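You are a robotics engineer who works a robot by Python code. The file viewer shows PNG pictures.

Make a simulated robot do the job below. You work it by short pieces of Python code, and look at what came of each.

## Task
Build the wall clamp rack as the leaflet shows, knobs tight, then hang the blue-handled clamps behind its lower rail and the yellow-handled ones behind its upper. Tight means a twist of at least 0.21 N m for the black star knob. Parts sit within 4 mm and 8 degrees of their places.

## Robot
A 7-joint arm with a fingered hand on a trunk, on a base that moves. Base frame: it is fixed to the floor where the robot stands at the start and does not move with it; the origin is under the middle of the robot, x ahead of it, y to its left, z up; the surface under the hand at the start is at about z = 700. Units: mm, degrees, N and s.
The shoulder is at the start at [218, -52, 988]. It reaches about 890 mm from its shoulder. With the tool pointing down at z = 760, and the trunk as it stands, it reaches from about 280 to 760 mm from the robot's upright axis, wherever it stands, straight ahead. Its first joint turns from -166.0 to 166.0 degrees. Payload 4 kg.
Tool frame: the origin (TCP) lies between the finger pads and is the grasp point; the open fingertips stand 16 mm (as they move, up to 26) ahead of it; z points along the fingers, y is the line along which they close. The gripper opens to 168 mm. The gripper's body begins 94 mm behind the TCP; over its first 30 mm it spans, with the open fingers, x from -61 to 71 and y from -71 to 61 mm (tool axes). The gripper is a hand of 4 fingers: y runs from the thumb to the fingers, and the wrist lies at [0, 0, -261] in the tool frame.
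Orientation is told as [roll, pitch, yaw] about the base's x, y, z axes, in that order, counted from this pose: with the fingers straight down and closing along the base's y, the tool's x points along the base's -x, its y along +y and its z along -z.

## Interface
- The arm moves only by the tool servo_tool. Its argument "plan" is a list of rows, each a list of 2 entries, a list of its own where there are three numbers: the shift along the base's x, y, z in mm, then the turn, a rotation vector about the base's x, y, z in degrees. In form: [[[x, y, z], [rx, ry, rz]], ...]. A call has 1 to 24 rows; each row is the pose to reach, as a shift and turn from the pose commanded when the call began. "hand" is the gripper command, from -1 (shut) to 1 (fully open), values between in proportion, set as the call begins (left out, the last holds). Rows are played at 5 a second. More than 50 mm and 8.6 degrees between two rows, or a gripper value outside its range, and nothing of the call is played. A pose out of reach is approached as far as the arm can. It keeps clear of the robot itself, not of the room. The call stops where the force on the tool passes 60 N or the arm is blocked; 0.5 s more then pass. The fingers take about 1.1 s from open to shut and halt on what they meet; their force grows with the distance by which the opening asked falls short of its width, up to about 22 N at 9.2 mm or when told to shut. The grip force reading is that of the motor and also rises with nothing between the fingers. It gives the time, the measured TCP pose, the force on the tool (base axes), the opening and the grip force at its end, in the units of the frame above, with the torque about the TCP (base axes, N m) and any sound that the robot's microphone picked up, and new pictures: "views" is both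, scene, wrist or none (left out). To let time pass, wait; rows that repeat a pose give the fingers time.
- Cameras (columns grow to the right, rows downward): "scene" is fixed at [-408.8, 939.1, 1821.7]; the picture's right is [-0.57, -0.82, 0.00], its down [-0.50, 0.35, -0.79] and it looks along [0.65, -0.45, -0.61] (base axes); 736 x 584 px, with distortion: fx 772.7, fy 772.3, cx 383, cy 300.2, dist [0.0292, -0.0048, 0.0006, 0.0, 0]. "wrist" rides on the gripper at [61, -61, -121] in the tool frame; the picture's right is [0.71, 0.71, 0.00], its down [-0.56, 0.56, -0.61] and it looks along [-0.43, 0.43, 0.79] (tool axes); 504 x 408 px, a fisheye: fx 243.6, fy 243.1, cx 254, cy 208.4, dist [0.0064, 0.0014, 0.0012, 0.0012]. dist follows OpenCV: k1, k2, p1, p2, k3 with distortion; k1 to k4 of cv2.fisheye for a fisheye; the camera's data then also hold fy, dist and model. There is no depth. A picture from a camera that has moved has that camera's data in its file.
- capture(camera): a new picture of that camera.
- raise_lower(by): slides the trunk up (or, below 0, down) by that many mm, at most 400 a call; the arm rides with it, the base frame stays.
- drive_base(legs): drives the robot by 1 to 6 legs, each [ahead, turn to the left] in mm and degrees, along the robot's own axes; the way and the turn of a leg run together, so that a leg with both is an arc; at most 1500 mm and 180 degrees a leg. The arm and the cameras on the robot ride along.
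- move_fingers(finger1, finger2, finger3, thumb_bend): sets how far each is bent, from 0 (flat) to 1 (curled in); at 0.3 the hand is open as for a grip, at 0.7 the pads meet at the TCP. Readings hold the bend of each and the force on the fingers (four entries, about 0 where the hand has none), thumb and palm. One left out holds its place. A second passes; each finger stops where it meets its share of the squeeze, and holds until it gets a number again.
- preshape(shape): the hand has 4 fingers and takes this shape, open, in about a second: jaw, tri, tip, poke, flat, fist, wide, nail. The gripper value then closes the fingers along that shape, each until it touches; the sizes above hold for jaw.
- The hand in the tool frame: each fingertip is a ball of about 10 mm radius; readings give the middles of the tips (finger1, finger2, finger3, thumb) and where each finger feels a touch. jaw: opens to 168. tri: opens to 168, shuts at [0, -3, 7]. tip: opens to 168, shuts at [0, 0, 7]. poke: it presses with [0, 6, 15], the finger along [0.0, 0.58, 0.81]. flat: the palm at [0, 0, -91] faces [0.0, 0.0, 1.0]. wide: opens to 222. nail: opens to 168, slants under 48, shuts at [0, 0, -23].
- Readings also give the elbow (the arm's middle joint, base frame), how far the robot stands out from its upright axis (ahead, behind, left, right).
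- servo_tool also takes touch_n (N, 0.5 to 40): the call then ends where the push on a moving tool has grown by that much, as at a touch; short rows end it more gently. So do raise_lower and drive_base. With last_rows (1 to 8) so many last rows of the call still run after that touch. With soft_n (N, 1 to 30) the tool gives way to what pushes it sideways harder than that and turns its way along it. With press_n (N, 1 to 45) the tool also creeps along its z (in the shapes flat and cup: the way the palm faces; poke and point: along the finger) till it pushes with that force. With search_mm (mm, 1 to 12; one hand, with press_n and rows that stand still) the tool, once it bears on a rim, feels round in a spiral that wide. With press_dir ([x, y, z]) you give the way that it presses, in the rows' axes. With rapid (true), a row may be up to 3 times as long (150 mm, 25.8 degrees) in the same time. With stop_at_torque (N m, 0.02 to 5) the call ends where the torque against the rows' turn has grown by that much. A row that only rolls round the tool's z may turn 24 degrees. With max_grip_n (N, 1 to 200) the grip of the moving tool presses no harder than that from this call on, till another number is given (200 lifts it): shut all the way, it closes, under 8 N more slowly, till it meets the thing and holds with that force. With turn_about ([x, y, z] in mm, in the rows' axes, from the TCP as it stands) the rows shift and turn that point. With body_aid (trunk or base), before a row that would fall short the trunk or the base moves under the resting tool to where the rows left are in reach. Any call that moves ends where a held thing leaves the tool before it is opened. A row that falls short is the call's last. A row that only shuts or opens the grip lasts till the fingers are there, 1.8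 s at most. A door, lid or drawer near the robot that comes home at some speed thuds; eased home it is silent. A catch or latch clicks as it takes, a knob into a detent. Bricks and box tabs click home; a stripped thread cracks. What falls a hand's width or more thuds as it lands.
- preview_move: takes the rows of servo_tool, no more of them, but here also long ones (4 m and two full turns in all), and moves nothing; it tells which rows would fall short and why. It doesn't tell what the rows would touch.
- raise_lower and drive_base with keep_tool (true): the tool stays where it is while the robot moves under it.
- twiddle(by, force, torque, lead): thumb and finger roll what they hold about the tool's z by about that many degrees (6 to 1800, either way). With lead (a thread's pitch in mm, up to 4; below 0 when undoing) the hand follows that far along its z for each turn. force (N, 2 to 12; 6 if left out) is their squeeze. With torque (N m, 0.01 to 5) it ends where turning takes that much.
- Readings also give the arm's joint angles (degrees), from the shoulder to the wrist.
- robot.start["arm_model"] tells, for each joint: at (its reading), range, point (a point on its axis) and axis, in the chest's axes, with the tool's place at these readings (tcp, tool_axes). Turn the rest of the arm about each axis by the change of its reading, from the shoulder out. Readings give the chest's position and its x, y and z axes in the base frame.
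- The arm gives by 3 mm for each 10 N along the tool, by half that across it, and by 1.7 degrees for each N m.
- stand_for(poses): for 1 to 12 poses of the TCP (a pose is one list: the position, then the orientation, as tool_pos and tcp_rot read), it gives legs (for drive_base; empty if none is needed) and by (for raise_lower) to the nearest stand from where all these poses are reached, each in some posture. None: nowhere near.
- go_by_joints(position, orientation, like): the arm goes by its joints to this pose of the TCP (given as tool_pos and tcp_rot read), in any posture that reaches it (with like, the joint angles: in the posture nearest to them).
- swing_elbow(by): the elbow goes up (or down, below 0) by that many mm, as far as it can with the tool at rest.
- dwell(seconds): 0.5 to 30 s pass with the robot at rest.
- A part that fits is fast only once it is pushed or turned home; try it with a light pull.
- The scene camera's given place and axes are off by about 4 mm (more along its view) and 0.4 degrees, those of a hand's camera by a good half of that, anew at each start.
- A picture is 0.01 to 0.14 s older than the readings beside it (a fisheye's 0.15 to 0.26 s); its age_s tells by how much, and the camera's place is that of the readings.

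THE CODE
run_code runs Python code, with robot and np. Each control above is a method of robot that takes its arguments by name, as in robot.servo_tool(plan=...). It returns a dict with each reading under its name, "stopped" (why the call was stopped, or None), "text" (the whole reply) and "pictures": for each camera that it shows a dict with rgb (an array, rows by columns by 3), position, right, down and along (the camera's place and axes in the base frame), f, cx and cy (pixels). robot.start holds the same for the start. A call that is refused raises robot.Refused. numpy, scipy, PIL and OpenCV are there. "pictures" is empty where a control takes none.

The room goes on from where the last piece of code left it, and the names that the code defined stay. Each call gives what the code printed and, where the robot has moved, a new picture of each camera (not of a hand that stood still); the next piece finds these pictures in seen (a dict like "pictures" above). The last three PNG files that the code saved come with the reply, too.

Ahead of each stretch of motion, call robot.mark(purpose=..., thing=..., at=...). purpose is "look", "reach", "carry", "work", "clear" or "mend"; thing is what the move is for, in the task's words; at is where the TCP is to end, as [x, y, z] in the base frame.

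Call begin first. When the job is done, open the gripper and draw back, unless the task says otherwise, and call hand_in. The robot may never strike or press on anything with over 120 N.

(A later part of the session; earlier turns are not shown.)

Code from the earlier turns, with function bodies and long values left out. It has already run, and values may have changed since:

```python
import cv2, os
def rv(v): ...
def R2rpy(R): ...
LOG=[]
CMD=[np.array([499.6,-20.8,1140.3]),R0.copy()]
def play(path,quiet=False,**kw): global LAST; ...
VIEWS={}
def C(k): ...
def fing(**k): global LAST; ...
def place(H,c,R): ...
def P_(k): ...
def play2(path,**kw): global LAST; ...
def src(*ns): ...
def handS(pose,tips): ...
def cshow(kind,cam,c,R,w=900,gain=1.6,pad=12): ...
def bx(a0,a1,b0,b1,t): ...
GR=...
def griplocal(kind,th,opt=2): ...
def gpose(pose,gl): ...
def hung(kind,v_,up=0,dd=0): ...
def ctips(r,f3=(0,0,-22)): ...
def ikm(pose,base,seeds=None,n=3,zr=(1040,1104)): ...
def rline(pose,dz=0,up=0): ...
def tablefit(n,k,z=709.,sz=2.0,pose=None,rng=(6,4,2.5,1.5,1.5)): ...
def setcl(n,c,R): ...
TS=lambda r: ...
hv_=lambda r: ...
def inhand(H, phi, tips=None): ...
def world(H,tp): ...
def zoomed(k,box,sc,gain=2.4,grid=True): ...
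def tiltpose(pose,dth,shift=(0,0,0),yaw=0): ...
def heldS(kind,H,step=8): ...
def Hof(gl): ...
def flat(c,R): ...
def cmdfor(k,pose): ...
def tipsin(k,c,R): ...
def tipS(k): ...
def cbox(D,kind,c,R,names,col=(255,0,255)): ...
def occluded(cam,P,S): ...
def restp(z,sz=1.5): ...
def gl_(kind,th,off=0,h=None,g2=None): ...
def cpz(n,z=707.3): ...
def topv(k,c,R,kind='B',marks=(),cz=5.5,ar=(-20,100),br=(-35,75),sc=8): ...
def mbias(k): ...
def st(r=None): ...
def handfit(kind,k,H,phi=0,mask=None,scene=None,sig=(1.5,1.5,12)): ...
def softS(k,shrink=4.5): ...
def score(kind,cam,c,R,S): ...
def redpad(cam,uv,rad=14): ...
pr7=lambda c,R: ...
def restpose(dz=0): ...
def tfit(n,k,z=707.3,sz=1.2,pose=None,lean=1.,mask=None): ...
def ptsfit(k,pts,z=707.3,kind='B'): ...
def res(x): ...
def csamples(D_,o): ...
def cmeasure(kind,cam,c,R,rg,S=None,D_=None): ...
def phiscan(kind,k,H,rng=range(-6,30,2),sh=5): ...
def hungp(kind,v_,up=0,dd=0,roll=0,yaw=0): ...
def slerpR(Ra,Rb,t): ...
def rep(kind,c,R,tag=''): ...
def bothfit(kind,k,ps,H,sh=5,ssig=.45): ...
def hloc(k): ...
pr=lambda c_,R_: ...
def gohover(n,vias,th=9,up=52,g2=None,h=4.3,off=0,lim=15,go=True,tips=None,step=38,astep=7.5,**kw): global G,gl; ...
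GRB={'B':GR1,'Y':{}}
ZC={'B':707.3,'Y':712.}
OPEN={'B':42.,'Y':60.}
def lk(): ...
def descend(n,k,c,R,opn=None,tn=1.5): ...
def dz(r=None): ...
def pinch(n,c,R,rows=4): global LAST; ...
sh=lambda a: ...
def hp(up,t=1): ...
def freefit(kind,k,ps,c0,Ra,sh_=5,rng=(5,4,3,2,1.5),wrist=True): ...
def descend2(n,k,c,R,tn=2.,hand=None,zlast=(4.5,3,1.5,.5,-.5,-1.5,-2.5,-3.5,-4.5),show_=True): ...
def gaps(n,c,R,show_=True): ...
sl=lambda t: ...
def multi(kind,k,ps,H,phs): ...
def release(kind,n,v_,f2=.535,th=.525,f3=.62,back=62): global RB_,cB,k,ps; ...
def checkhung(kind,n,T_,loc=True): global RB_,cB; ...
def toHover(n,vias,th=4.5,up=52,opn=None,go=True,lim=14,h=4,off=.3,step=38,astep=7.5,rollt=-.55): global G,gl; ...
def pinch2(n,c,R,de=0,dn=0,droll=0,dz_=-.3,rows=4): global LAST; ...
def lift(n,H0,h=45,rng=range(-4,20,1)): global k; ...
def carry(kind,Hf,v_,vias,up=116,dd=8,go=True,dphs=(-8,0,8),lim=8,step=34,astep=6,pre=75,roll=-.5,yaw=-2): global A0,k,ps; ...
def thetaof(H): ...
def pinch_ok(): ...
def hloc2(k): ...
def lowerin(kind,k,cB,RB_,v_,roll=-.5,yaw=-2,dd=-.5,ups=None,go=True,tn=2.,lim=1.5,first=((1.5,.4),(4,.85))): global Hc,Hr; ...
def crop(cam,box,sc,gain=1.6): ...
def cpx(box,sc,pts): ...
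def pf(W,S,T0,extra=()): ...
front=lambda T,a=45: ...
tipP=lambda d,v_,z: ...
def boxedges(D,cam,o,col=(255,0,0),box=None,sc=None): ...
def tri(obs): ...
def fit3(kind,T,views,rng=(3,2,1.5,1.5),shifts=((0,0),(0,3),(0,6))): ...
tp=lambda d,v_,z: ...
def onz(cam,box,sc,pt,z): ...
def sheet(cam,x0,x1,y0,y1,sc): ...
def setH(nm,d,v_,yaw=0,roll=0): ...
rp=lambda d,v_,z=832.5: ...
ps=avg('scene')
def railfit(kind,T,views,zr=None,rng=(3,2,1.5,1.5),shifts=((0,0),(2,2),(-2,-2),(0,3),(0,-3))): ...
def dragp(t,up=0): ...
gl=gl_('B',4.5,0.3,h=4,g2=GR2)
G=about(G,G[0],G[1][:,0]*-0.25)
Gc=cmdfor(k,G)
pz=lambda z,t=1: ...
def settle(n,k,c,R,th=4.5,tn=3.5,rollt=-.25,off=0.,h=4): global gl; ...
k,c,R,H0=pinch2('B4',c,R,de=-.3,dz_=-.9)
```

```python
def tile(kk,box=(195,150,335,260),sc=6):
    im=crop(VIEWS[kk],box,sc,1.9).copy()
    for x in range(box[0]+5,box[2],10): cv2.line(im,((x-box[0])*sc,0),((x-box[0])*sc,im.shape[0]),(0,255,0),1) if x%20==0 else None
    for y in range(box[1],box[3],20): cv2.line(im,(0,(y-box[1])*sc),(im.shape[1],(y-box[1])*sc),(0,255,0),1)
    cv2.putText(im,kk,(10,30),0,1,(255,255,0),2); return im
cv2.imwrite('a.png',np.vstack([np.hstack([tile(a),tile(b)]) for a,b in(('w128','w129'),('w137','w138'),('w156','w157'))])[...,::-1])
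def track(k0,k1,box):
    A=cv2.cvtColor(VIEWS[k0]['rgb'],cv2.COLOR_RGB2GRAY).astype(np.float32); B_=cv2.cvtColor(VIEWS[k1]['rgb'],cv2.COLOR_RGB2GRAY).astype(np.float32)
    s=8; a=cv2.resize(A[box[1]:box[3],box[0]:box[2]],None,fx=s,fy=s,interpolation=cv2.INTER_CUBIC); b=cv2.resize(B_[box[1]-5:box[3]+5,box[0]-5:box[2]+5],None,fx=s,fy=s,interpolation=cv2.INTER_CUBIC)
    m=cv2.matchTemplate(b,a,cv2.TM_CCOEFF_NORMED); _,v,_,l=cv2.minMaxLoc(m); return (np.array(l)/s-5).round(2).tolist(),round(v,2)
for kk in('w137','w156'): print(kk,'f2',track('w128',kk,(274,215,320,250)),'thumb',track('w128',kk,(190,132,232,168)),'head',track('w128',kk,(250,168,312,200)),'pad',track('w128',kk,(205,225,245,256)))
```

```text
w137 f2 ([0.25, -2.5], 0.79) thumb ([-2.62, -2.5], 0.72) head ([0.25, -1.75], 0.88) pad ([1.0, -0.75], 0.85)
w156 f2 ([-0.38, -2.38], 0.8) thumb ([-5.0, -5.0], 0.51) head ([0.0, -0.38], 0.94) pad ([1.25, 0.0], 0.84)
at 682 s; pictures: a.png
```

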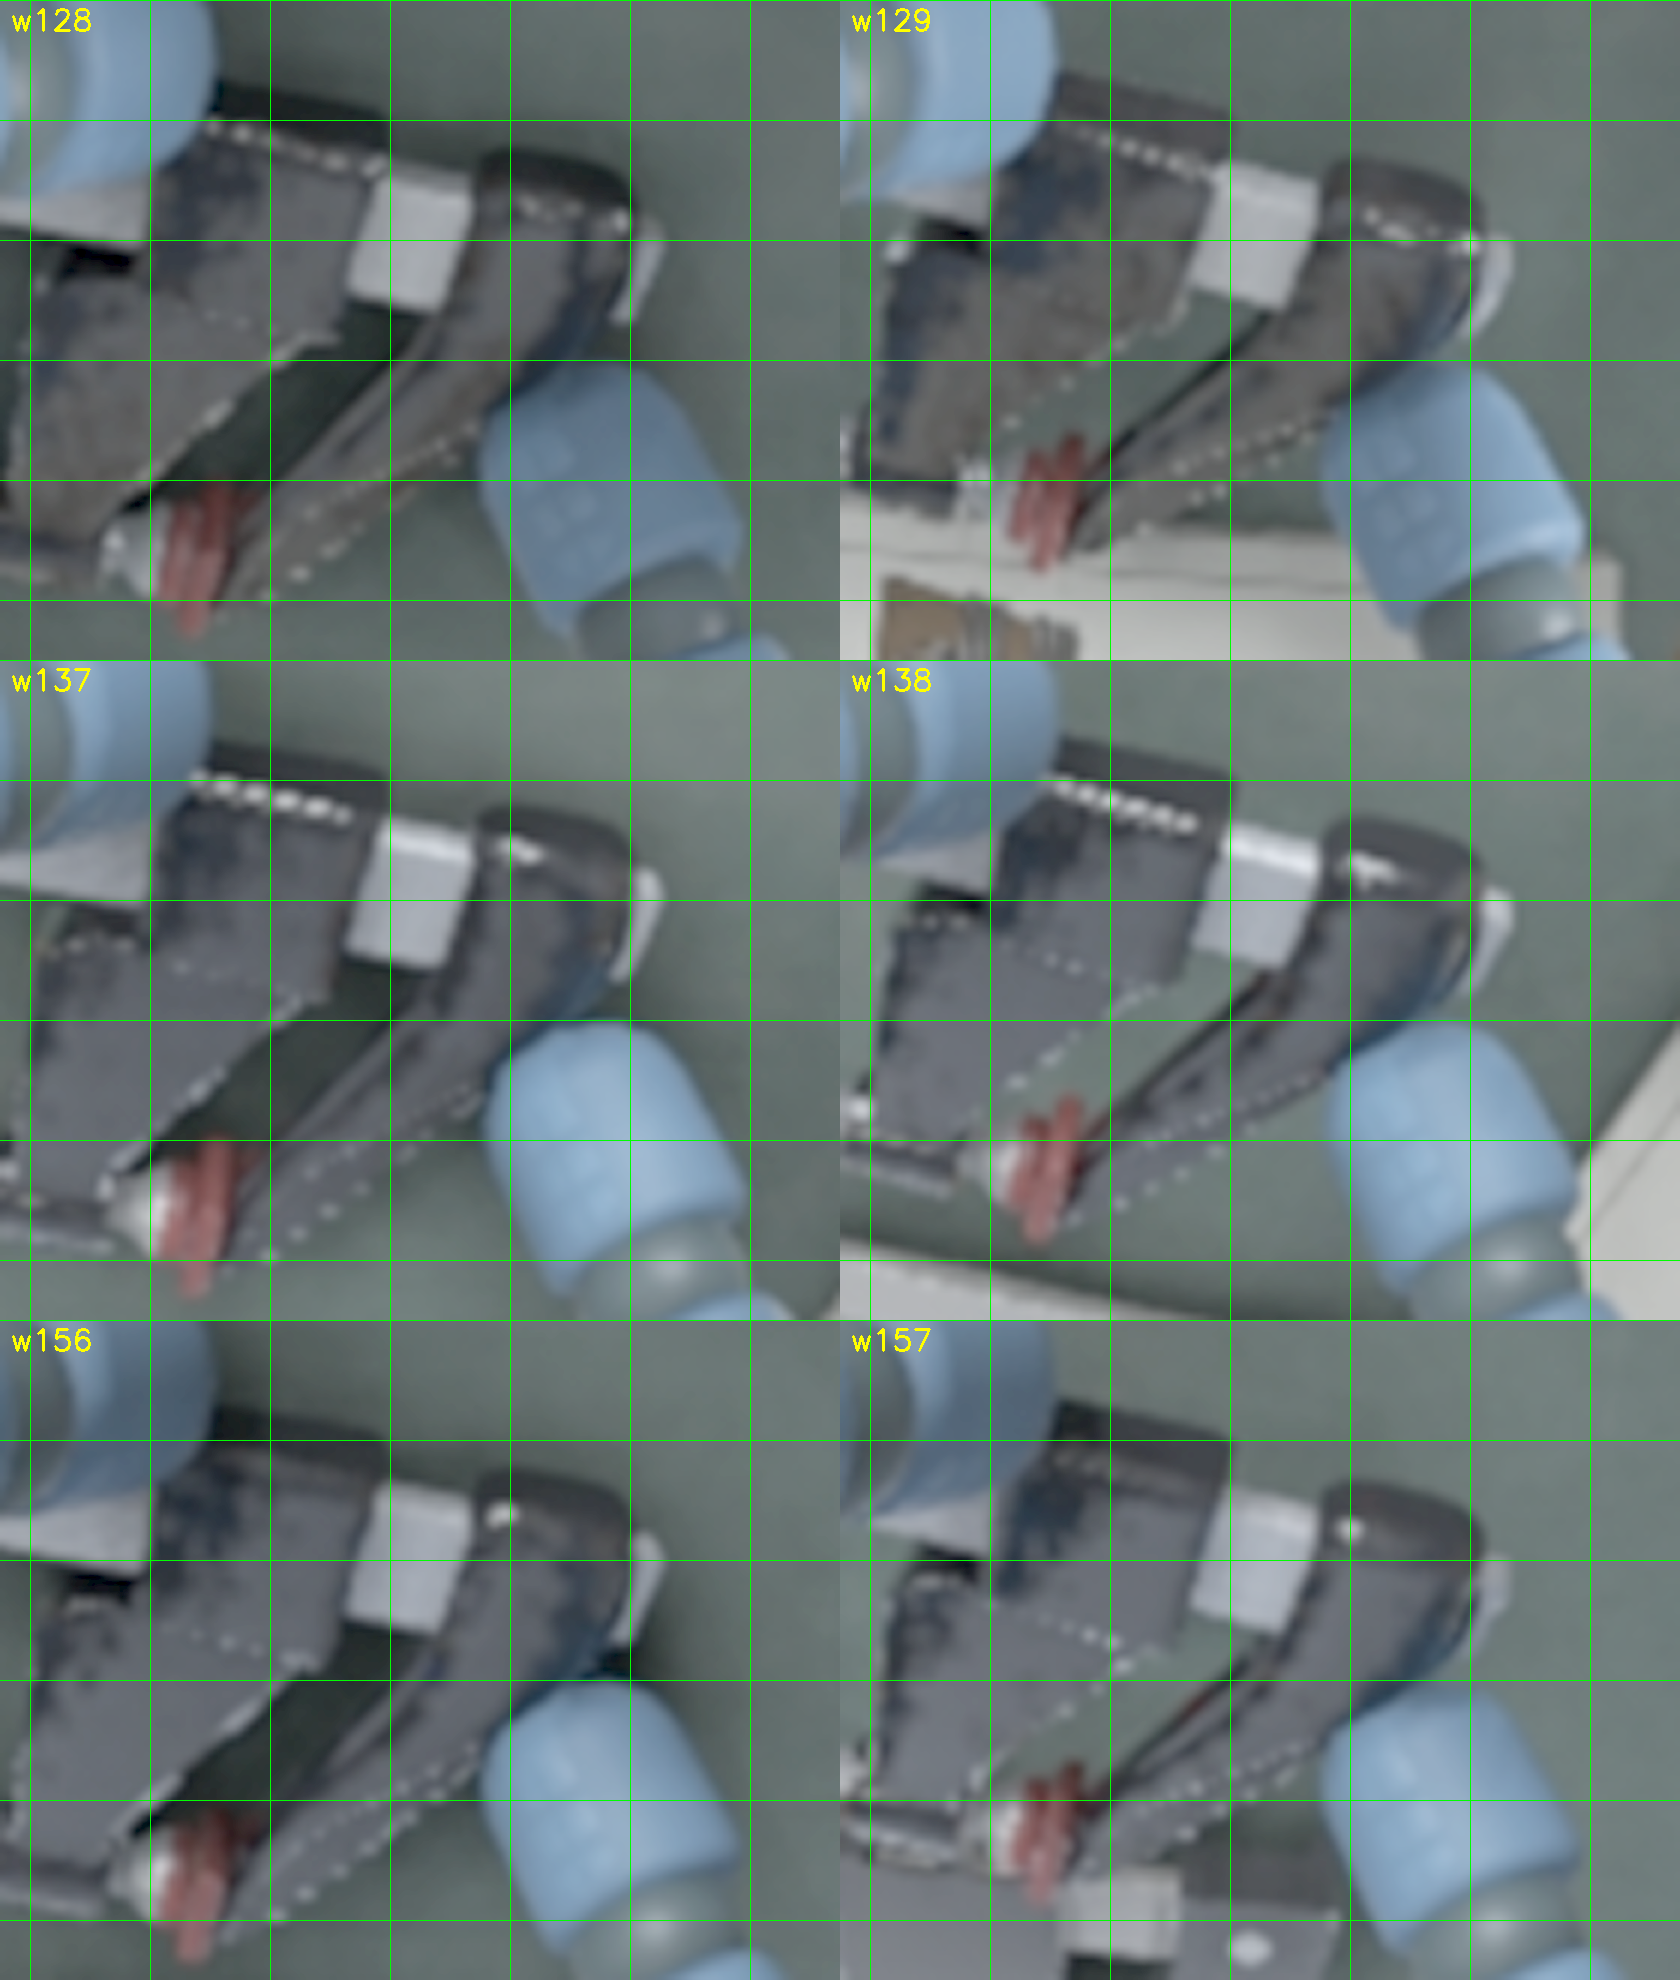

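```python
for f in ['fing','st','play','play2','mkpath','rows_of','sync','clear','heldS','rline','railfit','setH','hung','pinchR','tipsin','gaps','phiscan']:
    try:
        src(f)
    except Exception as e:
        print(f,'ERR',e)
print(GR,GRB,OPEN,ZC)
st()
```

```text
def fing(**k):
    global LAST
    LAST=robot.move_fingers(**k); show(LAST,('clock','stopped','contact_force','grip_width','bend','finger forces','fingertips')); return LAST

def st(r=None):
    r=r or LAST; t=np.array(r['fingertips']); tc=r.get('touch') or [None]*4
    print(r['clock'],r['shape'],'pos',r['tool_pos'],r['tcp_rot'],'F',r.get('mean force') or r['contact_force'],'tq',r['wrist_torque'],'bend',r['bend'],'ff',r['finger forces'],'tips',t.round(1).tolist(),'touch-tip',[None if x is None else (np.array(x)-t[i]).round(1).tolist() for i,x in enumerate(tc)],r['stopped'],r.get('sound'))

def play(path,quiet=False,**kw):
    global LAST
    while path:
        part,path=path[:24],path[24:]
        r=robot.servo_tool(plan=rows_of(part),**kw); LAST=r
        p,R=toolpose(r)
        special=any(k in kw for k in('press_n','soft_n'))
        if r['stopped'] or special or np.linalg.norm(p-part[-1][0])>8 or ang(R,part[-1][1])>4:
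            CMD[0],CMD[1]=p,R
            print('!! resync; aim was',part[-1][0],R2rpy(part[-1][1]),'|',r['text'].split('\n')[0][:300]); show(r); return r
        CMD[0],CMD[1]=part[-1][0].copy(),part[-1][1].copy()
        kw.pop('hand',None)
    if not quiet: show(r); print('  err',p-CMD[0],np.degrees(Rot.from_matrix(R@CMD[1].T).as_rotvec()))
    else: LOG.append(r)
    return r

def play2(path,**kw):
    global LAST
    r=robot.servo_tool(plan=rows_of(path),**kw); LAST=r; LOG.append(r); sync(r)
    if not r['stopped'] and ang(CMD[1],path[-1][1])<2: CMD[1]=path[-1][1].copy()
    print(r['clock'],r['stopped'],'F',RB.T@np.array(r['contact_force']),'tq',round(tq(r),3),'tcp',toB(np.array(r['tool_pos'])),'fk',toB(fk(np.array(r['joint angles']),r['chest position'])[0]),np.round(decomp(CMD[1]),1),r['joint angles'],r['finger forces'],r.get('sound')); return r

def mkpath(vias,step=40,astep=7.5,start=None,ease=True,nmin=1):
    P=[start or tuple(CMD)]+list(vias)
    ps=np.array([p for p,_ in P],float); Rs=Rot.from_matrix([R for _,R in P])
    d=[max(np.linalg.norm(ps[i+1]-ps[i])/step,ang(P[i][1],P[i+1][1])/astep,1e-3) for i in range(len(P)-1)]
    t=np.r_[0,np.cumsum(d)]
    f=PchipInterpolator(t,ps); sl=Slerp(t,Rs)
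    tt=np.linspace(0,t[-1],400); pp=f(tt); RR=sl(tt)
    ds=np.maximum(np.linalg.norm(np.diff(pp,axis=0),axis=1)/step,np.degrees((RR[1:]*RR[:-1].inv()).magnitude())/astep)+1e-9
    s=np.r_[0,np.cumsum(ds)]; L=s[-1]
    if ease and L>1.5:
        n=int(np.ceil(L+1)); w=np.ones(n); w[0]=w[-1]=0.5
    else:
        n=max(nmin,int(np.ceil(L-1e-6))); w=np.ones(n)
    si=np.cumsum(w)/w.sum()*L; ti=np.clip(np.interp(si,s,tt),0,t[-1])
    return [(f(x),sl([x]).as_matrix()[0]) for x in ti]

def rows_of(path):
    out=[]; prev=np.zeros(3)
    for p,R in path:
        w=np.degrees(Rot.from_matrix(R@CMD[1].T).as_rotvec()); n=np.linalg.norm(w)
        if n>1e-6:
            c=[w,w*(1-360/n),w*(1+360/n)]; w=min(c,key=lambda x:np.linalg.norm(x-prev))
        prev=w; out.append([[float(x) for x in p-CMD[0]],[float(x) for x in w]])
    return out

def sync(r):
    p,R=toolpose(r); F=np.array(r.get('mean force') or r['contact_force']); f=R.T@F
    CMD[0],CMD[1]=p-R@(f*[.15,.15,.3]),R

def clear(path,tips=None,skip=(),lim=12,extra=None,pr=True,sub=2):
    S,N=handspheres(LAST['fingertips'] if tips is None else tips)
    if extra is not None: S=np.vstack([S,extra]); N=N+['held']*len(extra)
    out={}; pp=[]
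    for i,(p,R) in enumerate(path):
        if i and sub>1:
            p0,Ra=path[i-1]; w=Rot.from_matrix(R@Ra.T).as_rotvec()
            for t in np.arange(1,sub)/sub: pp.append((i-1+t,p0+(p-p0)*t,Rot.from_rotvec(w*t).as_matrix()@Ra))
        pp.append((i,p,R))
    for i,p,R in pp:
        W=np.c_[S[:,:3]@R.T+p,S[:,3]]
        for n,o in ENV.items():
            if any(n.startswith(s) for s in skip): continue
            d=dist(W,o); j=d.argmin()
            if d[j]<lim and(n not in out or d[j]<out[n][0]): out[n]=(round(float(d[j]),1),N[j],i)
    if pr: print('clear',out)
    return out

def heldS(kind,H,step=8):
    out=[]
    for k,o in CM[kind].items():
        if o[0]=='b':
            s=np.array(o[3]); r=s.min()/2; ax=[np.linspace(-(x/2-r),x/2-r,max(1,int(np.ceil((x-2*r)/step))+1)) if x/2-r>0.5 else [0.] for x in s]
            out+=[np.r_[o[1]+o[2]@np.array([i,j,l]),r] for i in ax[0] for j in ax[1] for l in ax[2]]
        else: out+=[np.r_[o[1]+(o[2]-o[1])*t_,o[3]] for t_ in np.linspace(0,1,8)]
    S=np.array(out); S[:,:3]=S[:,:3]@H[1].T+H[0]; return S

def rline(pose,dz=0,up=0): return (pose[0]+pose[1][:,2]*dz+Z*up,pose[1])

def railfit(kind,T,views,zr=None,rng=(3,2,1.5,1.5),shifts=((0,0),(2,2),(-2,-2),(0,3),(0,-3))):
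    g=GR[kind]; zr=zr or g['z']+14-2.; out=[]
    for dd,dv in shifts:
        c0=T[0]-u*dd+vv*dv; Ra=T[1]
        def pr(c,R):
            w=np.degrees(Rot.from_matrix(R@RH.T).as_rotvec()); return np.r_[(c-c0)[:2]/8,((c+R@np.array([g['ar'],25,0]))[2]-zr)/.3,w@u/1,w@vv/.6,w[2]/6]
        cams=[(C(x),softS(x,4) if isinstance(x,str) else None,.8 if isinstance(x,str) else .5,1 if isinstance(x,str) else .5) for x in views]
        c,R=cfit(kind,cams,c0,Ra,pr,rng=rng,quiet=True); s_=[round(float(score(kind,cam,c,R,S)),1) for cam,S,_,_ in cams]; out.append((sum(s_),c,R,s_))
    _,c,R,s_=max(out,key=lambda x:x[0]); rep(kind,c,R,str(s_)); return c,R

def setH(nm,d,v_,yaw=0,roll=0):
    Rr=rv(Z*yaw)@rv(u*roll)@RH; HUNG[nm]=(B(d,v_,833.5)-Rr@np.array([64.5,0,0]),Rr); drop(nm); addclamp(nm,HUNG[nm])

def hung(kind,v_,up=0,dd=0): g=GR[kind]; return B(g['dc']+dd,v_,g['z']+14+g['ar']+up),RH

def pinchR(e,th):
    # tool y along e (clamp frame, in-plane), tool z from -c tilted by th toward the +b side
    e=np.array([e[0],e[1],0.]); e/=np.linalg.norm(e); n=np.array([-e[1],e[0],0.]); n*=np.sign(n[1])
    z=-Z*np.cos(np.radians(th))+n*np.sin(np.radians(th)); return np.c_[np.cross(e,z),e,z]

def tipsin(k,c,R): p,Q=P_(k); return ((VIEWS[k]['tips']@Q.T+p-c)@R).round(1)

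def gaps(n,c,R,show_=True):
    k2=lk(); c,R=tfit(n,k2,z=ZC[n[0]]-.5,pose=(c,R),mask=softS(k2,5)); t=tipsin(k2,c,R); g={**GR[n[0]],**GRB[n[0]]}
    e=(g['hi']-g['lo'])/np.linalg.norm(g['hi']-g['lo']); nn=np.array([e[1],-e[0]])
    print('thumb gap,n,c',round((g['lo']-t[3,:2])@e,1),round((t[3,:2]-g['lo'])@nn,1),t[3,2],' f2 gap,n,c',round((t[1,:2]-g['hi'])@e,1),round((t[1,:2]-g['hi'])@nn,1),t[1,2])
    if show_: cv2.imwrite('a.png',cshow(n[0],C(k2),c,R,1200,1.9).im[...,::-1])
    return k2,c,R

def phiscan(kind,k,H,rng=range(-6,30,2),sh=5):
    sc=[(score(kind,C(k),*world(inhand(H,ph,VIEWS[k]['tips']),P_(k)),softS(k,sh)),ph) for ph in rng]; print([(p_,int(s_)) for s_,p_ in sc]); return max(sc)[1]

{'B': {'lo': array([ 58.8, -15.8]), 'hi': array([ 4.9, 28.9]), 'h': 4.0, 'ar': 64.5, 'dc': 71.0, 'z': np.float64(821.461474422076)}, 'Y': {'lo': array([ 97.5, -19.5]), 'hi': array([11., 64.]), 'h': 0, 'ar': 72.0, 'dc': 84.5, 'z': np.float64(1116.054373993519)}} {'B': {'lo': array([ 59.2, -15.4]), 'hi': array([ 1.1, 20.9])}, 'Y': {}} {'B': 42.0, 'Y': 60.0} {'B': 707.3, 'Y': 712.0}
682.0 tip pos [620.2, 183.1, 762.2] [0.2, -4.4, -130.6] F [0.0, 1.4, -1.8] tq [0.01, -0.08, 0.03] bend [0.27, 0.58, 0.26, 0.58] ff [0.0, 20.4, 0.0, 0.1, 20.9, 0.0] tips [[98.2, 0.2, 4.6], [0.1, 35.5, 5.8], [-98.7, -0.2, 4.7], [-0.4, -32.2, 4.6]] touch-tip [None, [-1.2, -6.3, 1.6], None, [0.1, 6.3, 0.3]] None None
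at 682 s; pictures: none, as the robot has not moved
```

```python
robot.mark(purpose='carry',thing='blue-handled clamp',at=CMD[0].tolist())
fing(finger1=0.06,finger3=0.64); st()
```

```text
clock=683.0; stopped=None; contact_force=[0.8, -0.4, -2.1]; grip_width=110.8; bend=[0.09, 0.59, 0.41, 0.58]; finger forces=[0.0, 19.2, 0.0, 0.1, 19.7, 0.0]; fingertips=[[119.6, 0.4, -10.0], [0.2, 33.8, 5.4], [-69.4, 0.2, 14.0], [-0.8, -33.0, 5.7]]
683.0 fingers pos [620.3, 183.1, 762.1] [0.2, -4.4, -130.6] F [-0.02, -0.14, -1.92] tq [0.04, -0.08, -0.02] bend [0.09, 0.59, 0.41, 0.58] ff [0.0, 19.2, 0.0, 0.1, 19.7, 0.0] tips [[119.6, 0.4, -10.0], [0.2, 33.8, 5.4], [-69.4, 0.2, 14.0], [-0.8, -33.0, 5.7]] touch-tip [None, [-0.5, -6.0, 1.8], None, [0.8, 6.2, 0.5]] None None
at 683 s; pictures: scene, wrist
```

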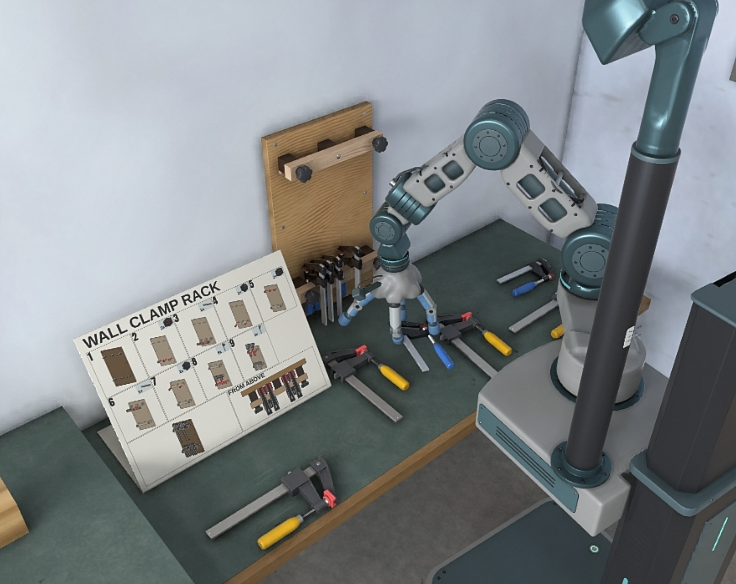

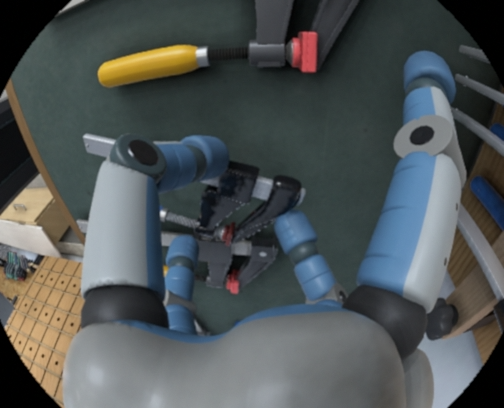

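```python
fing(finger1=0.06,finger3=0.64); st()
```

```text
clock=683.9; stopped=None; contact_force=[0.0, 0.1, -2.0]; grip_width=113.7; bend=[0.06, 0.59, 0.54, 0.58]; finger forces=[0.0, 19.1, 0.3, 0.1, 19.6, 0.0]; fingertips=[[123.3, 0.0, -12.6], [0.2, 33.8, 5.4], [-40.7, -0.2, 12.3], [-0.8, -33.0, 5.7]]
683.9 fingers pos [620.3, 183.1, 762.1] [0.2, -4.4, -130.6] F [0.01, 0.11, -2.04] tq [0.04, -0.08, 0.01] bend [0.06, 0.59, 0.54, 0.58] ff [0.0, 19.1, 0.3, 0.1, 19.6, 0.0] tips [[123.3, 0.0, -12.6], [0.2, 33.8, 5.4], [-40.7, -0.2, 12.3], [-0.8, -33.0, 5.7]] touch-tip [None, [-1.3, -6.0, 2.1], [4.4, 0.5, 8.8], [0.9, 5.7, 0.1]] None None
at 684 s; pictures: scene, wrist
```

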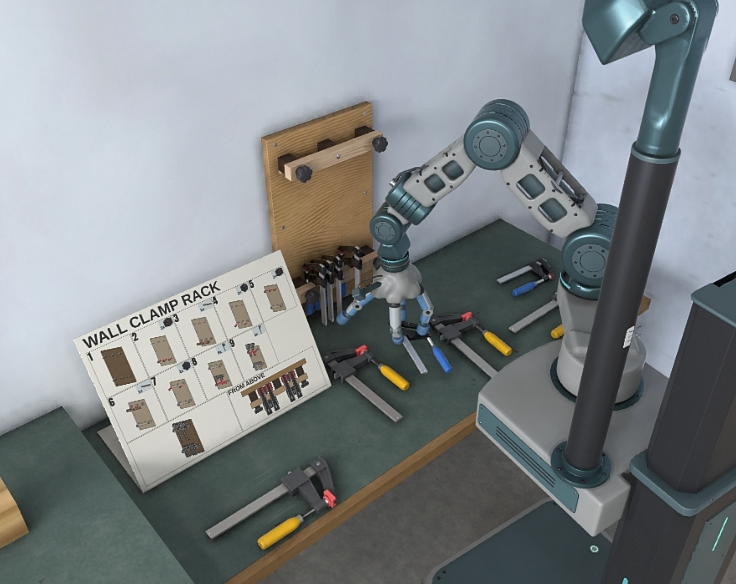

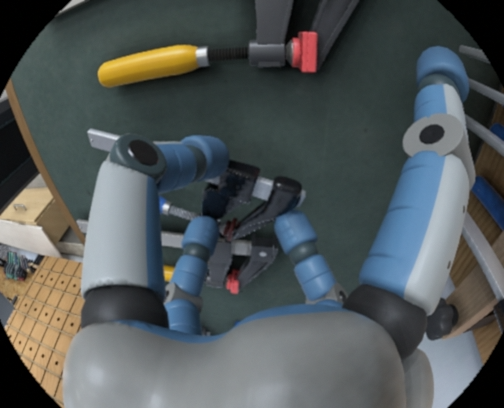

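```python
fing(finger1=0.06,finger3=0.64); st()
k=lk(); ph=phiscan('B',k,H0,range(4,34,2)); print(ph,thetaof(inhand(H0,ph)))
cv2.imwrite('a.png',cshow('B',C(k),*world(inhand(H0,ph),P_(k)),1200,1.7).im[...,::-1])
```

```text
clock=684.8; stopped=None; contact_force=[0.1, -0.4, -1.5]; grip_width=113.7; bend=[0.06, 0.59, 0.65, 0.58]; finger forces=[0.1, 19.1, 5.4, 0.0, 20.6, 0.1]; fingertips=[[123.3, 0.0, -12.6], [0.2, 33.8, 5.4], [-20.9, -0.5, 6.7], [0.0, -34.1, 6.5]]
684.8 fingers pos [620.2, 183.0, 762.4] [0.1, -4.6, -130.5] F [0.13, 0.1, -1.53] tq [-0.02, 0.01, -0.04] bend [0.06, 0.59, 0.65, 0.58] ff [0.1, 19.1, 5.4, 0.0, 20.6, 0.1] tips [[123.3, 0.0, -12.6], [0.2, 33.8, 5.4], [-20.9, -0.5, 6.7], [0.0, -34.1, 6.5]] touch-tip [None, [-1.6, -6.2, 1.4], [0.2, 0.2, 10.9], [-0.6, 6.5, 2.0]] None None
[(4, 11), (6, 13), (8, 16), (10, 18), (12, 16), (14, 16), (16, 18), (18, 20), (20, 23), (22, 23), (24, 27), (26, 26), (28, 24), (30, 17), (32, 15)]
24 27.00900470653662
at 685 s; pictures: scene, wrist, a.png
```

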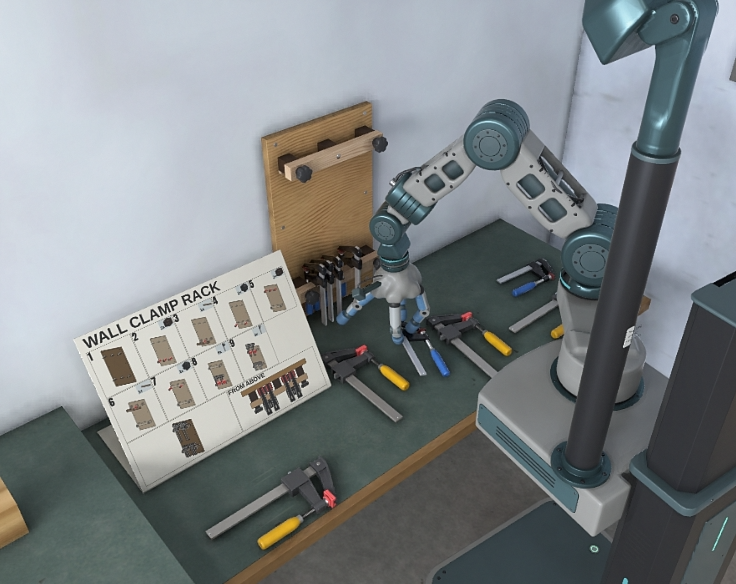

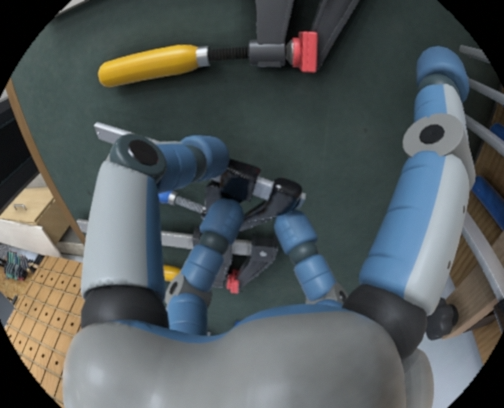

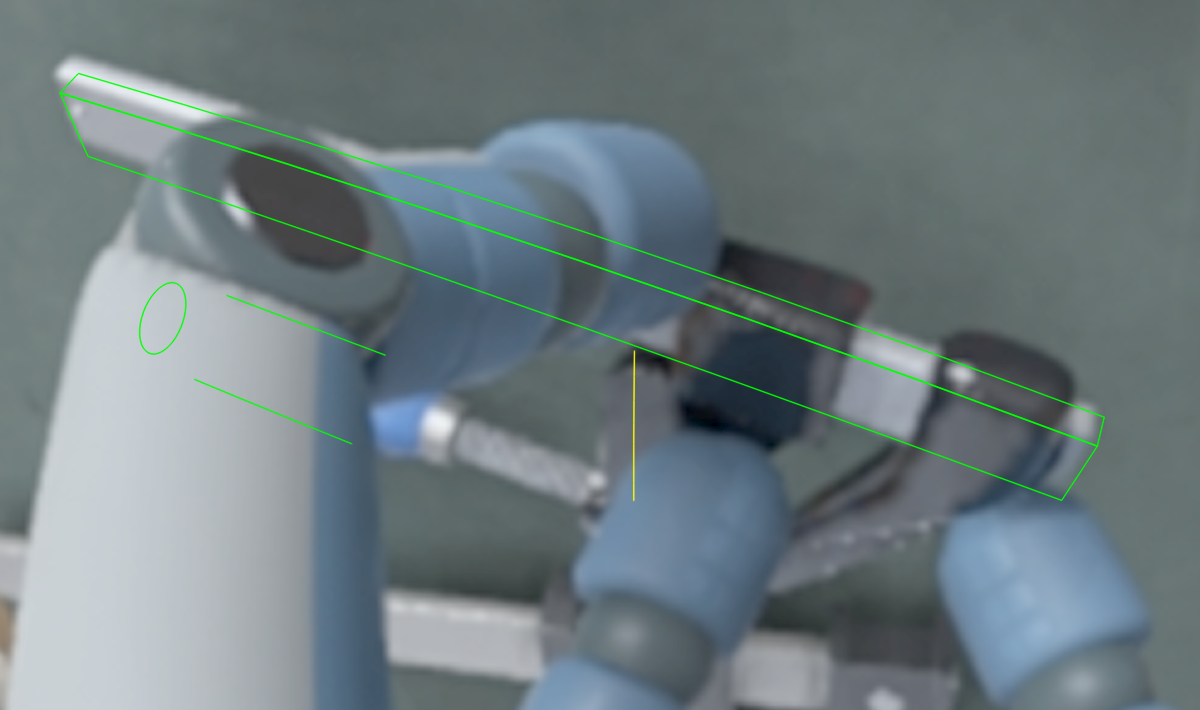

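```python
def stl(r):
    t=np.array(r['fingertips']); tc=r.get('touch') or [None]*4
    print(r['clock'],r['bend'],r['finger forces'],t[1:].round(1).tolist(),[None if x is None else (np.array(x)-t[i]).round(1).tolist() for i,x in enumerate(tc)][1:],r['tool_pos'])
for r in LOG:
    if isinstance(r,dict) and r.get('clock',0)>470 and r.get('finger forces') and r['finger forces'][2]>0.25 and r['finger forces'][1]>8: stl(r)
```

```text
524.7 [0.04, 0.58, 0.62, 0.57] [0.1, 18.5, 0.8, 0.1, 20.9, 0.1] [[0.5, 35.0, 5.8], [-26.3, 0.2, 9.4], [0.2, -35.5, 6.5]] [[-1.8, -6.4, 1.3], [-0.4, 4.5, 9.5], [-0.3, 4.9, 0.5]] [675.6, 75.3, 794.9]
529.3 [0.04, 0.58, 0.64, 0.57] [0.0, 18.0, 2.7, 0.0, 22.2, 0.0] [[0.6, 34.0, 6.0], [-19.8, -0.2, 8.8], [0.2, -35.5, 6.5]] [[-1.6, -5.6, 1.7], [0.2, 3.9, 10.1], [-0.3, 4.5, 1.7]] [738.0, 284.8, 982.7]
552.1 [0.01, 0.58, 0.57, 0.58] [0.1, 18.2, 1.1, 0.1, 21.5, 0.0] [[-0.1, 33.9, 6.1], [-35.5, 0.8, 13.9], [0.0, -33.8, 6.2]] [[-1.1, -6.5, 1.5], [-1.2, 5.0, 9.0], [0.4, 2.7, 3.9]] [731.5, -115.9, 764.5]
562.5 [0.04, 0.58, 0.49, 0.58] [0.0, 23.1, 6.7, 0.0, 19.3, 0.0] [[0.6, 34.9, 5.8], [-51.0, 0.1, 14.3], [-0.3, -34.3, 6.7]] [[-1.3, -5.4, 0.9], [-3.9, 5.8, 9.2], [0.9, 5.9, -0.2]] [722.3, -99.6, 766.6]
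563.4 [0.04, 0.58, 0.49, 0.58] [0.0, 23.4, 7.6, 0.2, 19.4, 0.0] [[0.6, 34.9, 5.8], [-51.0, 0.1, 14.3], [-0.3, -34.3, 6.7]] [[-1.2, -5.9, 2.0], [-4.7, 5.2, 10.5], [1.2, 6.4, -1.0]] [722.2, -99.6, 766.6]
567.9 [0.04, 0.58, 0.49, 0.58] [0.0, 24.0, 8.7, 0.1, 19.9, 0.0] [[0.6, 34.9, 5.8], [-51.0, 0.1, 14.3], [-0.3, -34.3, 6.7]] [[-1.6, -5.9, 0.7], [-4.0, 5.0, 9.9], [1.2, 6.7, -1.2]] [738.7, 267.2, 982.9]
571.4 [0.04, 0.58, 0.5, 0.58] [0.0, 24.0, 8.9, 0.0, 19.7, 0.1] [[0.6, 34.9, 5.8], [-51.0, 0.1, 14.3], [-0.3, -34.3, 6.7]] [[-2.0, -6.4, 0.9], [-4.2, 4.9, 9.7], [1.6, 6.1, -1.1]] [748.4, 266.0, 914.4]
576.2 [0.04, 0.58, 0.64, 0.58] [0.1, 18.3, 0.6, 0.0, 20.9, 0.0] [[0.3, 34.1, 5.4], [-21.7, -0.3, 5.7], [0.5, -34.9, 7.1]] [[-1.1, -6.0, 1.1], [-1.4, 5.4, 10.3], [0.1, 4.4, 1.8]] [748.8, 265.3, 913.5]
603.0 [0.06, 0.58, 0.55, 0.58] [0.1, 18.3, 1.1, 0.0, 21.6, 0.0] [[0.0, 33.7, 6.4], [-39.2, -0.1, 11.9], [1.0, -33.7, 6.2]] [[-0.1, -5.4, -0.6], [0.4, -3.1, 10.3], [-1.9, 5.5, 1.1]] [463.7, 703.2, 761.9]
604.3 [0.06, 0.58, 0.6, 0.58] [0.0, 18.6, 1.0, 0.0, 20.6, 0.0] [[0.0, 33.7, 6.4], [-28.1, 0.5, 11.6], [1.0, -33.7, 6.2]] [[-1.6, -5.4, -1.0], [0.7, 3.9, 8.4], [-1.4, 5.4, 0.4]] [463.7, 703.2, 761.9]
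609.5 [0.06, 0.59, 0.65, 0.58] [0.1, 17.5, 1.7, 0.1, 19.8, 0.1] [[0.0, 33.7, 6.4], [-19.0, 0.2, 6.6], [1.0, -33.7, 6.2]] [[-1.5, -6.1, 0.0], [1.4, 1.8, 9.3], [-1.7, 7.0, 0.7]] [740.2, 233.6, 986.0]
616.3 [0.06, 0.59, 0.66, 0.58] [0.0, 19.2, 1.0, 0.0, 19.1, 0.1] [[0.0, 33.7, 6.4], [-19.0, 0.2, 6.6], [1.0, -33.7, 6.2]] [[-0.5, -5.6, 0.0], [4.4, 0.7, 8.1], [-1.6, 6.7, 0.0]] [746.9, 248.1, 868.9]
631.1 [0.0, 0.59, 0.47, 0.59] [0.0, 19.0, 0.3, 0.1, 19.8, 0.0] [[-0.2, 34.3, 5.8], [-55.7, 0.3, 17.2], [0.5, -32.9, 6.9]] [[-0.8, -8.1, 0.3], None, [0.5, 4.1, 0.0]] [499.1, 458.9, 762.3]
632.0 [0.0, 0.59, 0.51, 0.59] [0.1, 18.8, 0.6, 0.1, 20.9, 0.1] [[-0.2, 34.3, 5.8], [-46.1, -0.7, 16.1], [0.5, -32.9, 6.9]] [[-1.2, -7.4, 0.8], [3.4, 0.8, 8.0], [-0.6, 5.2, 1.4]] [499.1, 458.9, 762.3]
632.9 [0.0, 0.59, 0.51, 0.59] [0.0, 18.9, 0.3, 0.1, 20.3, 0.0] [[-0.2, 34.3, 5.8], [-45.9, -0.4, 14.6], [0.5, -32.9, 6.9]] [[-0.7, -7.7, 1.5], [2.8, 0.7, 9.2], [-0.3, 5.0, -0.3]] [499.1, 458.9, 762.3]
638.0 [0.0, 0.59, 0.51, 0.58] [0.0, 16.6, 0.3, 0.0, 20.5, 0.1] [[0.2, 33.4, 5.8], [-45.8, 0.3, 13.8], [0.5, -32.9, 6.9]] [[-0.5, -5.6, 2.3], [3.3, -0.1, 8.4], [1.1, 4.9, 0.6]] [745.3, 190.4, 987.2]
683.9 [0.06, 0.59, 0.54, 0.58] [0.0, 19.1, 0.3, 0.1, 19.6, 0.0] [[0.2, 33.8, 5.4], [-40.7, -0.2, 12.3], [-0.8, -33.0, 5.7]] [[-1.3, -6.0, 2.1], [4.4, 0.5, 8.8], [0.9, 5.7, 0.1]] [620.3, 183.1, 762.1]
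684.8 [0.06, 0.59, 0.65, 0.58] [0.1, 19.1, 5.4, 0.0, 20.6, 0.1] [[0.2, 33.8, 5.4], [-20.9, -0.5, 6.7], [0.0, -34.1, 6.5]] [[-1.6, -6.2, 1.4], [0.2, 0.2, 10.9], [-0.6, 6.5, 2.0]] [620.2, 183.0, 762.4]
at 685 s; pictures: none, as the robot has not moved
```

```python
r=robot.capture('wrist'); print({k_:r[k_] for k_ in r if k_ not in('pictures','text')})
```

```text
Traceback (most recent call last):
  File "code408", line 1, in <module>
    r=robot.capture('wrist'); print({k_:r[k_] for k_ in r if k_ not in('pictures','text')})
TypeError: Robot.__getattr__.<locals>.call() takes 0 positional arguments but 1 was given
at 685 s; pictures: none, as the robot has not moved
```

```python
r=robot.capture(camera='wrist'); print({k_:r[k_] for k_ in r if k_ not in('pictures','text')})
```

```text
{'stopped': None, 'taken': ''}
at 685 s; pictures: none, as the robot has not moved
```

```python
fing(finger3=0.625); st()
k=lk(); ph=phiscan('B',k,H0,range(16,34,1)); print(ph,thetaof(inhand(H0,ph)))
Hf=inhand(H0,ph+2)
A0=place(Hf,*hungp('B',-47.4,116,8,-.5,-2)); print(A0[0],R2rpy(A0[1]),CMD[0])
path=carry('B',Hf,-47.4,[(('+',-4,-4,55),.06),((625,185,915),.55)],go=False)
```

```text
clock=685.7; stopped=None; contact_force=[0.0, -0.8, -1.1]; grip_width=113.7; bend=[0.06, 0.59, 0.62, 0.58]; finger forces=[0.0, 19.2, 0.0, 0.1, 20.1, 0.1]; fingertips=[[123.3, 0.0, -12.6], [0.2, 33.8, 5.4], [-25.9, 0.3, 7.0], [0.0, -34.1, 6.5]]
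685.7 fingers pos [620.2, 183.1, 762.0] [0.3, -4.4, -130.7] F [-0.04, 0.08, -1.73] tq [0.03, -0.1, -0.02] bend [0.06, 0.59, 0.62, 0.58] ff [0.0, 19.2, 0.0, 0.1, 20.1, 0.1] tips [[123.3, 0.0, -12.6], [0.2, 33.8, 5.4], [-25.9, 0.3, 7.0], [0.0, -34.1, 6.5]] touch-tip [None, [-1.4, -6.5, 0.7], None, [0.3, 6.5, 0.3]] None None
[(16, 18), (17, 16), (18, 19), (19, 22), (20, 22), (21, 24), (22, 25), (23, 27), (24, 23), (25, 23), (26, 25), (27, 21), (28, 22), (29, 17), (30, 13), (31, 13), (32, 15), (33, 14)]
23 26.00967152771988
[747.18 171.46 987.59] [ 73.83  28.18 -27.97] [621.34 184.59 762.53]
24 rows 110
clear {'B5fj': (16.1, 'held', 20), 'B5fj2': (19.1, 'held', np.float64(18.5)), 'B5col': (18.3, 'held', 20), 'RL': (18.2, 'held', np.float64(19.5)), 'board': (11.7, 'held', 21), 'B5bar': (20.1, 'held', 21), 'B5pad': (18.6, 'held', 20)}
clear {'B5fj': (5.8, 'held', 18), 'B5col': (6.1, 'held', 18), 'B5bar': (9.5, 'held', 18), 'B5fj2': (5.5, 'held', 21), 'B5arm': (7.2, 'held', 21), 'RL': (18.1, 'held', np.float64(19.5)), 'B5pad': (3.1, 'held', 21), 'B5boss': (10.9, 'held', 21), 'board': (11.9, 'held', 21)}
clear {'B5fj': (-8.5, 'held', 18), 'B5col': (-9.5, 'held', 18), 'B5bar': (-5.8, 'held', 18), 'B5fj2': (-9.6, 'held', 20), 'B5arm': (-2.0, 'held', 20), 'RL': (19.0, 'held', np.float64(19.5)), 'B5pad': (-7.5, 'held', 20), 'B5boss': (6.7, 'held', 21), 'board': (12.3, 'held', 20), 'B5screw': (18.3, 'held', 21)}
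every row is in reach
at 686 s; pictures: scene, wrist
```

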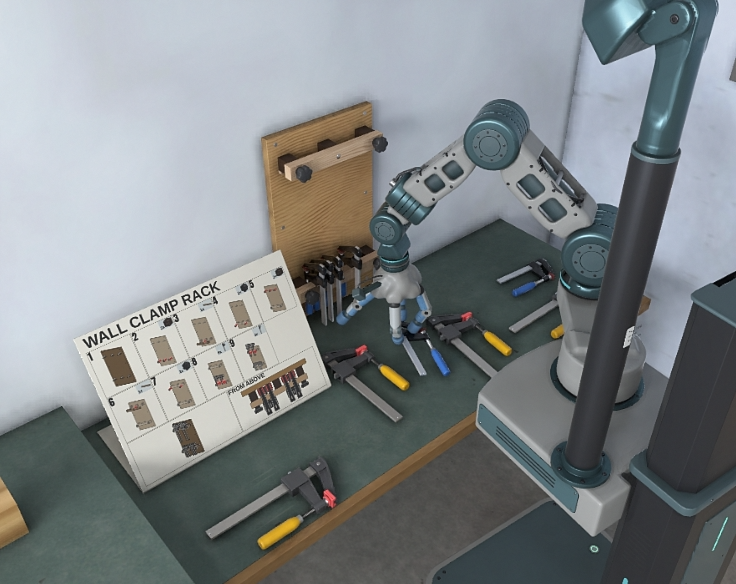

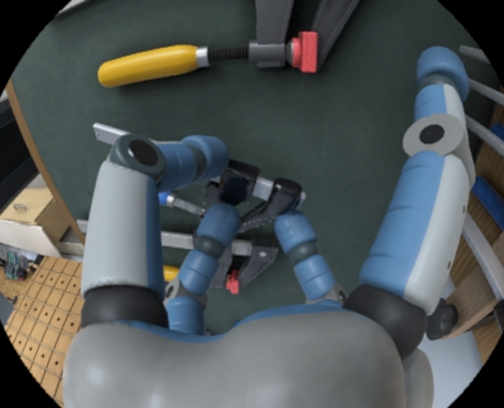

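```python
Hf=inhand(H0,25)
carry('B',Hf,-56,[(('+',-4,-4,55),.06),((625,175,915),.55)],dphs=(-6,0,6),lim=2.5)
```

```text
24 rows 110
clear {'RL': (18.1, 'held', np.float64(19.5)), 'S2': (20.2, 'held', 21), 'board': (11.6, 'held', 20)}
clear {'B5bar': (18.1, 'held', 18), 'B5fj': (14.4, 'held', 18), 'B5col': (14.7, 'held', np.float64(18.5)), 'B5fj2': (14.1, 'held', 21), 'B5arm': (15.4, 'held', 21), 'RL': (18.1, 'held', np.float64(19.5)), 'B5pad': (11.6, 'held', 20), 'board': (11.9, 'held', 21), 'B5boss': (17.5, 'held', 21)}
clear {'B5bar': (6.7, 'held', 18), 'B5fj': (3.7, 'held', 18), 'B5col': (3.0, 'held', 18), 'B5fj2': (2.6, 'held', 21), 'B5arm': (4.6, 'held', 20), 'RL': (18.7, 'held', np.float64(19.5)), 'B5pad': (0.0, 'held', 20), 'B5boss': (9.4, 'held', 20), 'board': (12.2, 'held', 21)}
every row is in reach
Traceback (most recent call last):
  File "code411", line 2, in <module>
    carry('B',Hf,-56,[(('+',-4,-4,55),.06),((625,175,915),.55)],dphs=(-6,0,6),lim=2.5)
    ~~~~~^^^^^^^^^^^^^^^^^^^^^^^^^^^^^^^^^^^^^^^^^^^^^^^^^^^^^^^^^^^^^^^^^^^^^^^^^^^^^
  File "code364", line 9, in carry
    assert tx.startswith('every') and min([x[0] for o in os for x in o.values()]+[99])>=lim
           ^^^^^^^^^^^^^^^^^^^^^^^^^^^^^^^^^^^^^^^^^^^^^^^^^^^^^^^^^^^^^^^^^^^^^^^^^^^^^^^^
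AssertionError
at 686 s; pictures: scene, wrist
```

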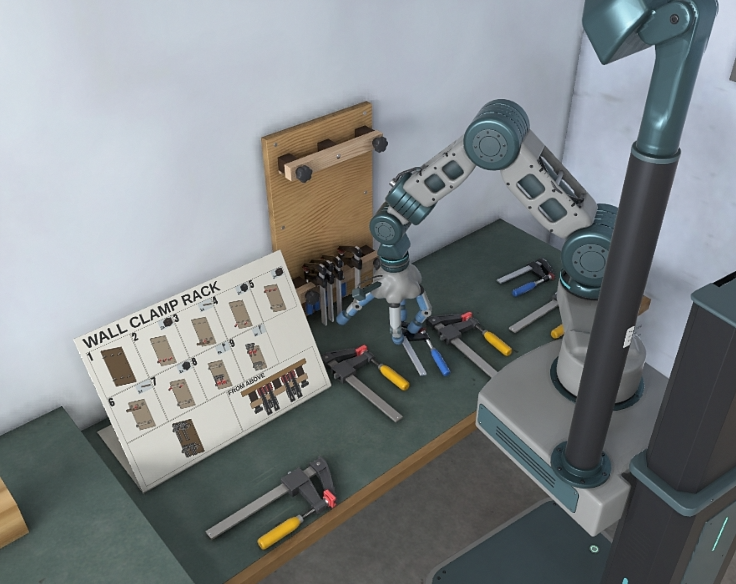

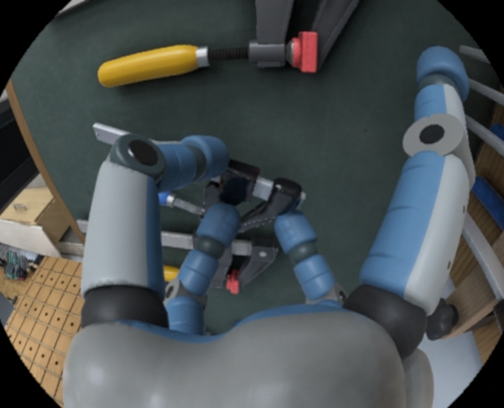

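```python
carry('B',Hf,-59,[(('+',-4,-4,55),.06),((625,172,915),.55)],dphs=(-6,0,6),lim=2.5)
hloc2(k)
ph=phiscan('B',k,H0,range(14,38,1)); print(ph)
cB,RB_=multi('B',k,ps,H0,(ph-3,ph,ph+3))
```

```text
24 rows 110
clear {'RL': (18.1, 'held', np.float64(19.5)), 'S2': (19.1, 'held', 20), 'board': (11.6, 'held', 20)}
clear {'B5fj': (17.4, 'held', 18), 'B5col': (17.6, 'held', np.float64(18.5)), 'B5bar': (21.1, 'held', 18), 'B5fj2': (17.1, 'held', 21), 'RL': (18.1, 'held', np.float64(19.5)), 'B5arm': (18.3, 'held', 21), 'B5pad': (14.6, 'held', 20), 'board': (11.9, 'held', 21), 'B5boss': (20.0, 'held', 20)}
clear {'B5fj': (6.7, 'held', 18), 'B5col': (6.0, 'held', 18), 'B5bar': (9.7, 'held', 18), 'B5fj2': (5.5, 'held', 20), 'B5arm': (7.3, 'held', 20), 'RL': (18.7, 'held', np.float64(19.5)), 'B5pad': (3.0, 'held', 21), 'B5boss': (11.3, 'held', 21), 'board': (12.2, 'held', 21)}
every row is in reach
690.7 fingers pos [749.6, 159.4, 986.0] [73.6, 28.4, -27.6] F [0.7, -0.3, -2.6] tq [-0.02, 0.02, 0.02] bend [0.06, 0.59, 0.63, 0.58] ff [0.0, 18.6, 1.9, 0.0, 21.6, 0.0] tips [[123.3, 0.0, -12.6], [0.2, 33.4, 6.4], [-24.2, 0.2, 6.9], [0.0, -34.1, 6.5]] touch-tip [None, [-1.0, -6.6, 1.3], [-0.9, 1.5, 11.2], [-0.7, 6.4, 0.1]] None None
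[64.6, -52.7, 50.6, 87.8, -74.2, 3.8, -18.4]
hole [122.83 102.86] [126.21 112.21]
local [-7.64  2.42 -4.42 -0.03  0.23  0.19] [-0.17 -0.41]
rejected
[(14, 9), (15, 9), (16, 9), (17, 9), (18, 8), (19, 10), (20, 14), (21, 18), (22, 15), (23, 13), (24, 21), (25, 24), (26, 21), (27, 18), (28, 17), (29, 15), (30, 14), (31, 16), (32, 16), (33, 15), (34, 15), (35, 16), (36, 17), (37, 18)]
25
   fisheye {'bar': (16, 0.06), 'cross': (8, 0.4), 'head': (2, 1.29), 'neck': (6, 0.5), 'tail': (5, 0.14)}
   radial {'bar': (30, 0.15), 'cross': (6, 0.85), 'handle': (18, 0.16), 'head': (3, 0.1), 'hend': (3, 0.3), 'neck': (10, 0.17), 'tail': (5, 0.79)}
both bar@rail [ 81.  -60.2 950.2] handle end [ 27.1 -68.5 848.8] pad [ 23.5 -65.1 973.2] rot about u,v,z [-1.65  1.58 -5.55]
22 theta 24.1 score 38.0 65.4 [[0.5, 21.3, 3.0], [40.5, 23.5, 12.5], [58.5, -13.2, 3.1]]
   fisheye {'bar': (15, 0.31), 'cross': (9, 0.59), 'head': (1, 0.97), 'neck': (4, 0.27), 'tail': (5, 0.45)}
   radial {'bar': (26, 0.16), 'cross': (6, 0.88), 'handle': (7, 0.12), 'head': (3, 0.16), 'hend': (2, 0.13), 'neck': (10, 0.41), 'tail': (5, 0.79)}
both bar@rail [ 80.9 -60.7 950.3] handle end [ 26.4 -64.1 848.9] pad [ 23.2 -61.4 973.3] rot about u,v,z [-1.26  1.47 -1.26]
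25 theta 28.0 score 34.1 66.0 [[0.5, 21.1, 3.7], [40.5, 22.5, 13.7], [58.5, -13.4, 1.6]]
   fisheye {'bar': (13, 0.4), 'cross': (6, 0.84), 'head': (3, 0.64), 'neck': (4, 1.61)}
   radial {'bar': (11, 0.27), 'cross': (9, 0.39), 'handle': (13, 0.14), 'head': (1, 1.12), 'hend': (3, 0.3), 'neck': (9, 0.19), 'tail': (2, 0.79)}
both bar@rail [ 78.7 -60.2 950.8] handle end [ 20.5 -51.1 851.8] pad [ 22.2 -56.4 976.2] rot about u,v,z [ 2.39 -0.87  4.9 ]
28 theta 35.2 score 19.1 47.3 [[1.7, 21.2, 2.5], [41.0, 19.8, 14.9], [58.4, -15.4, 0.1]]
BEST bar@rail [ 81.  -60.2 950.2] handle end [ 27.1 -68.5 848.8] pad [ 23.5 -65.1 973.2] rot about u,v,z [-1.65  1.58 -5.55]
at 691 s; pictures: scene, wrist, a.png, b.png
```

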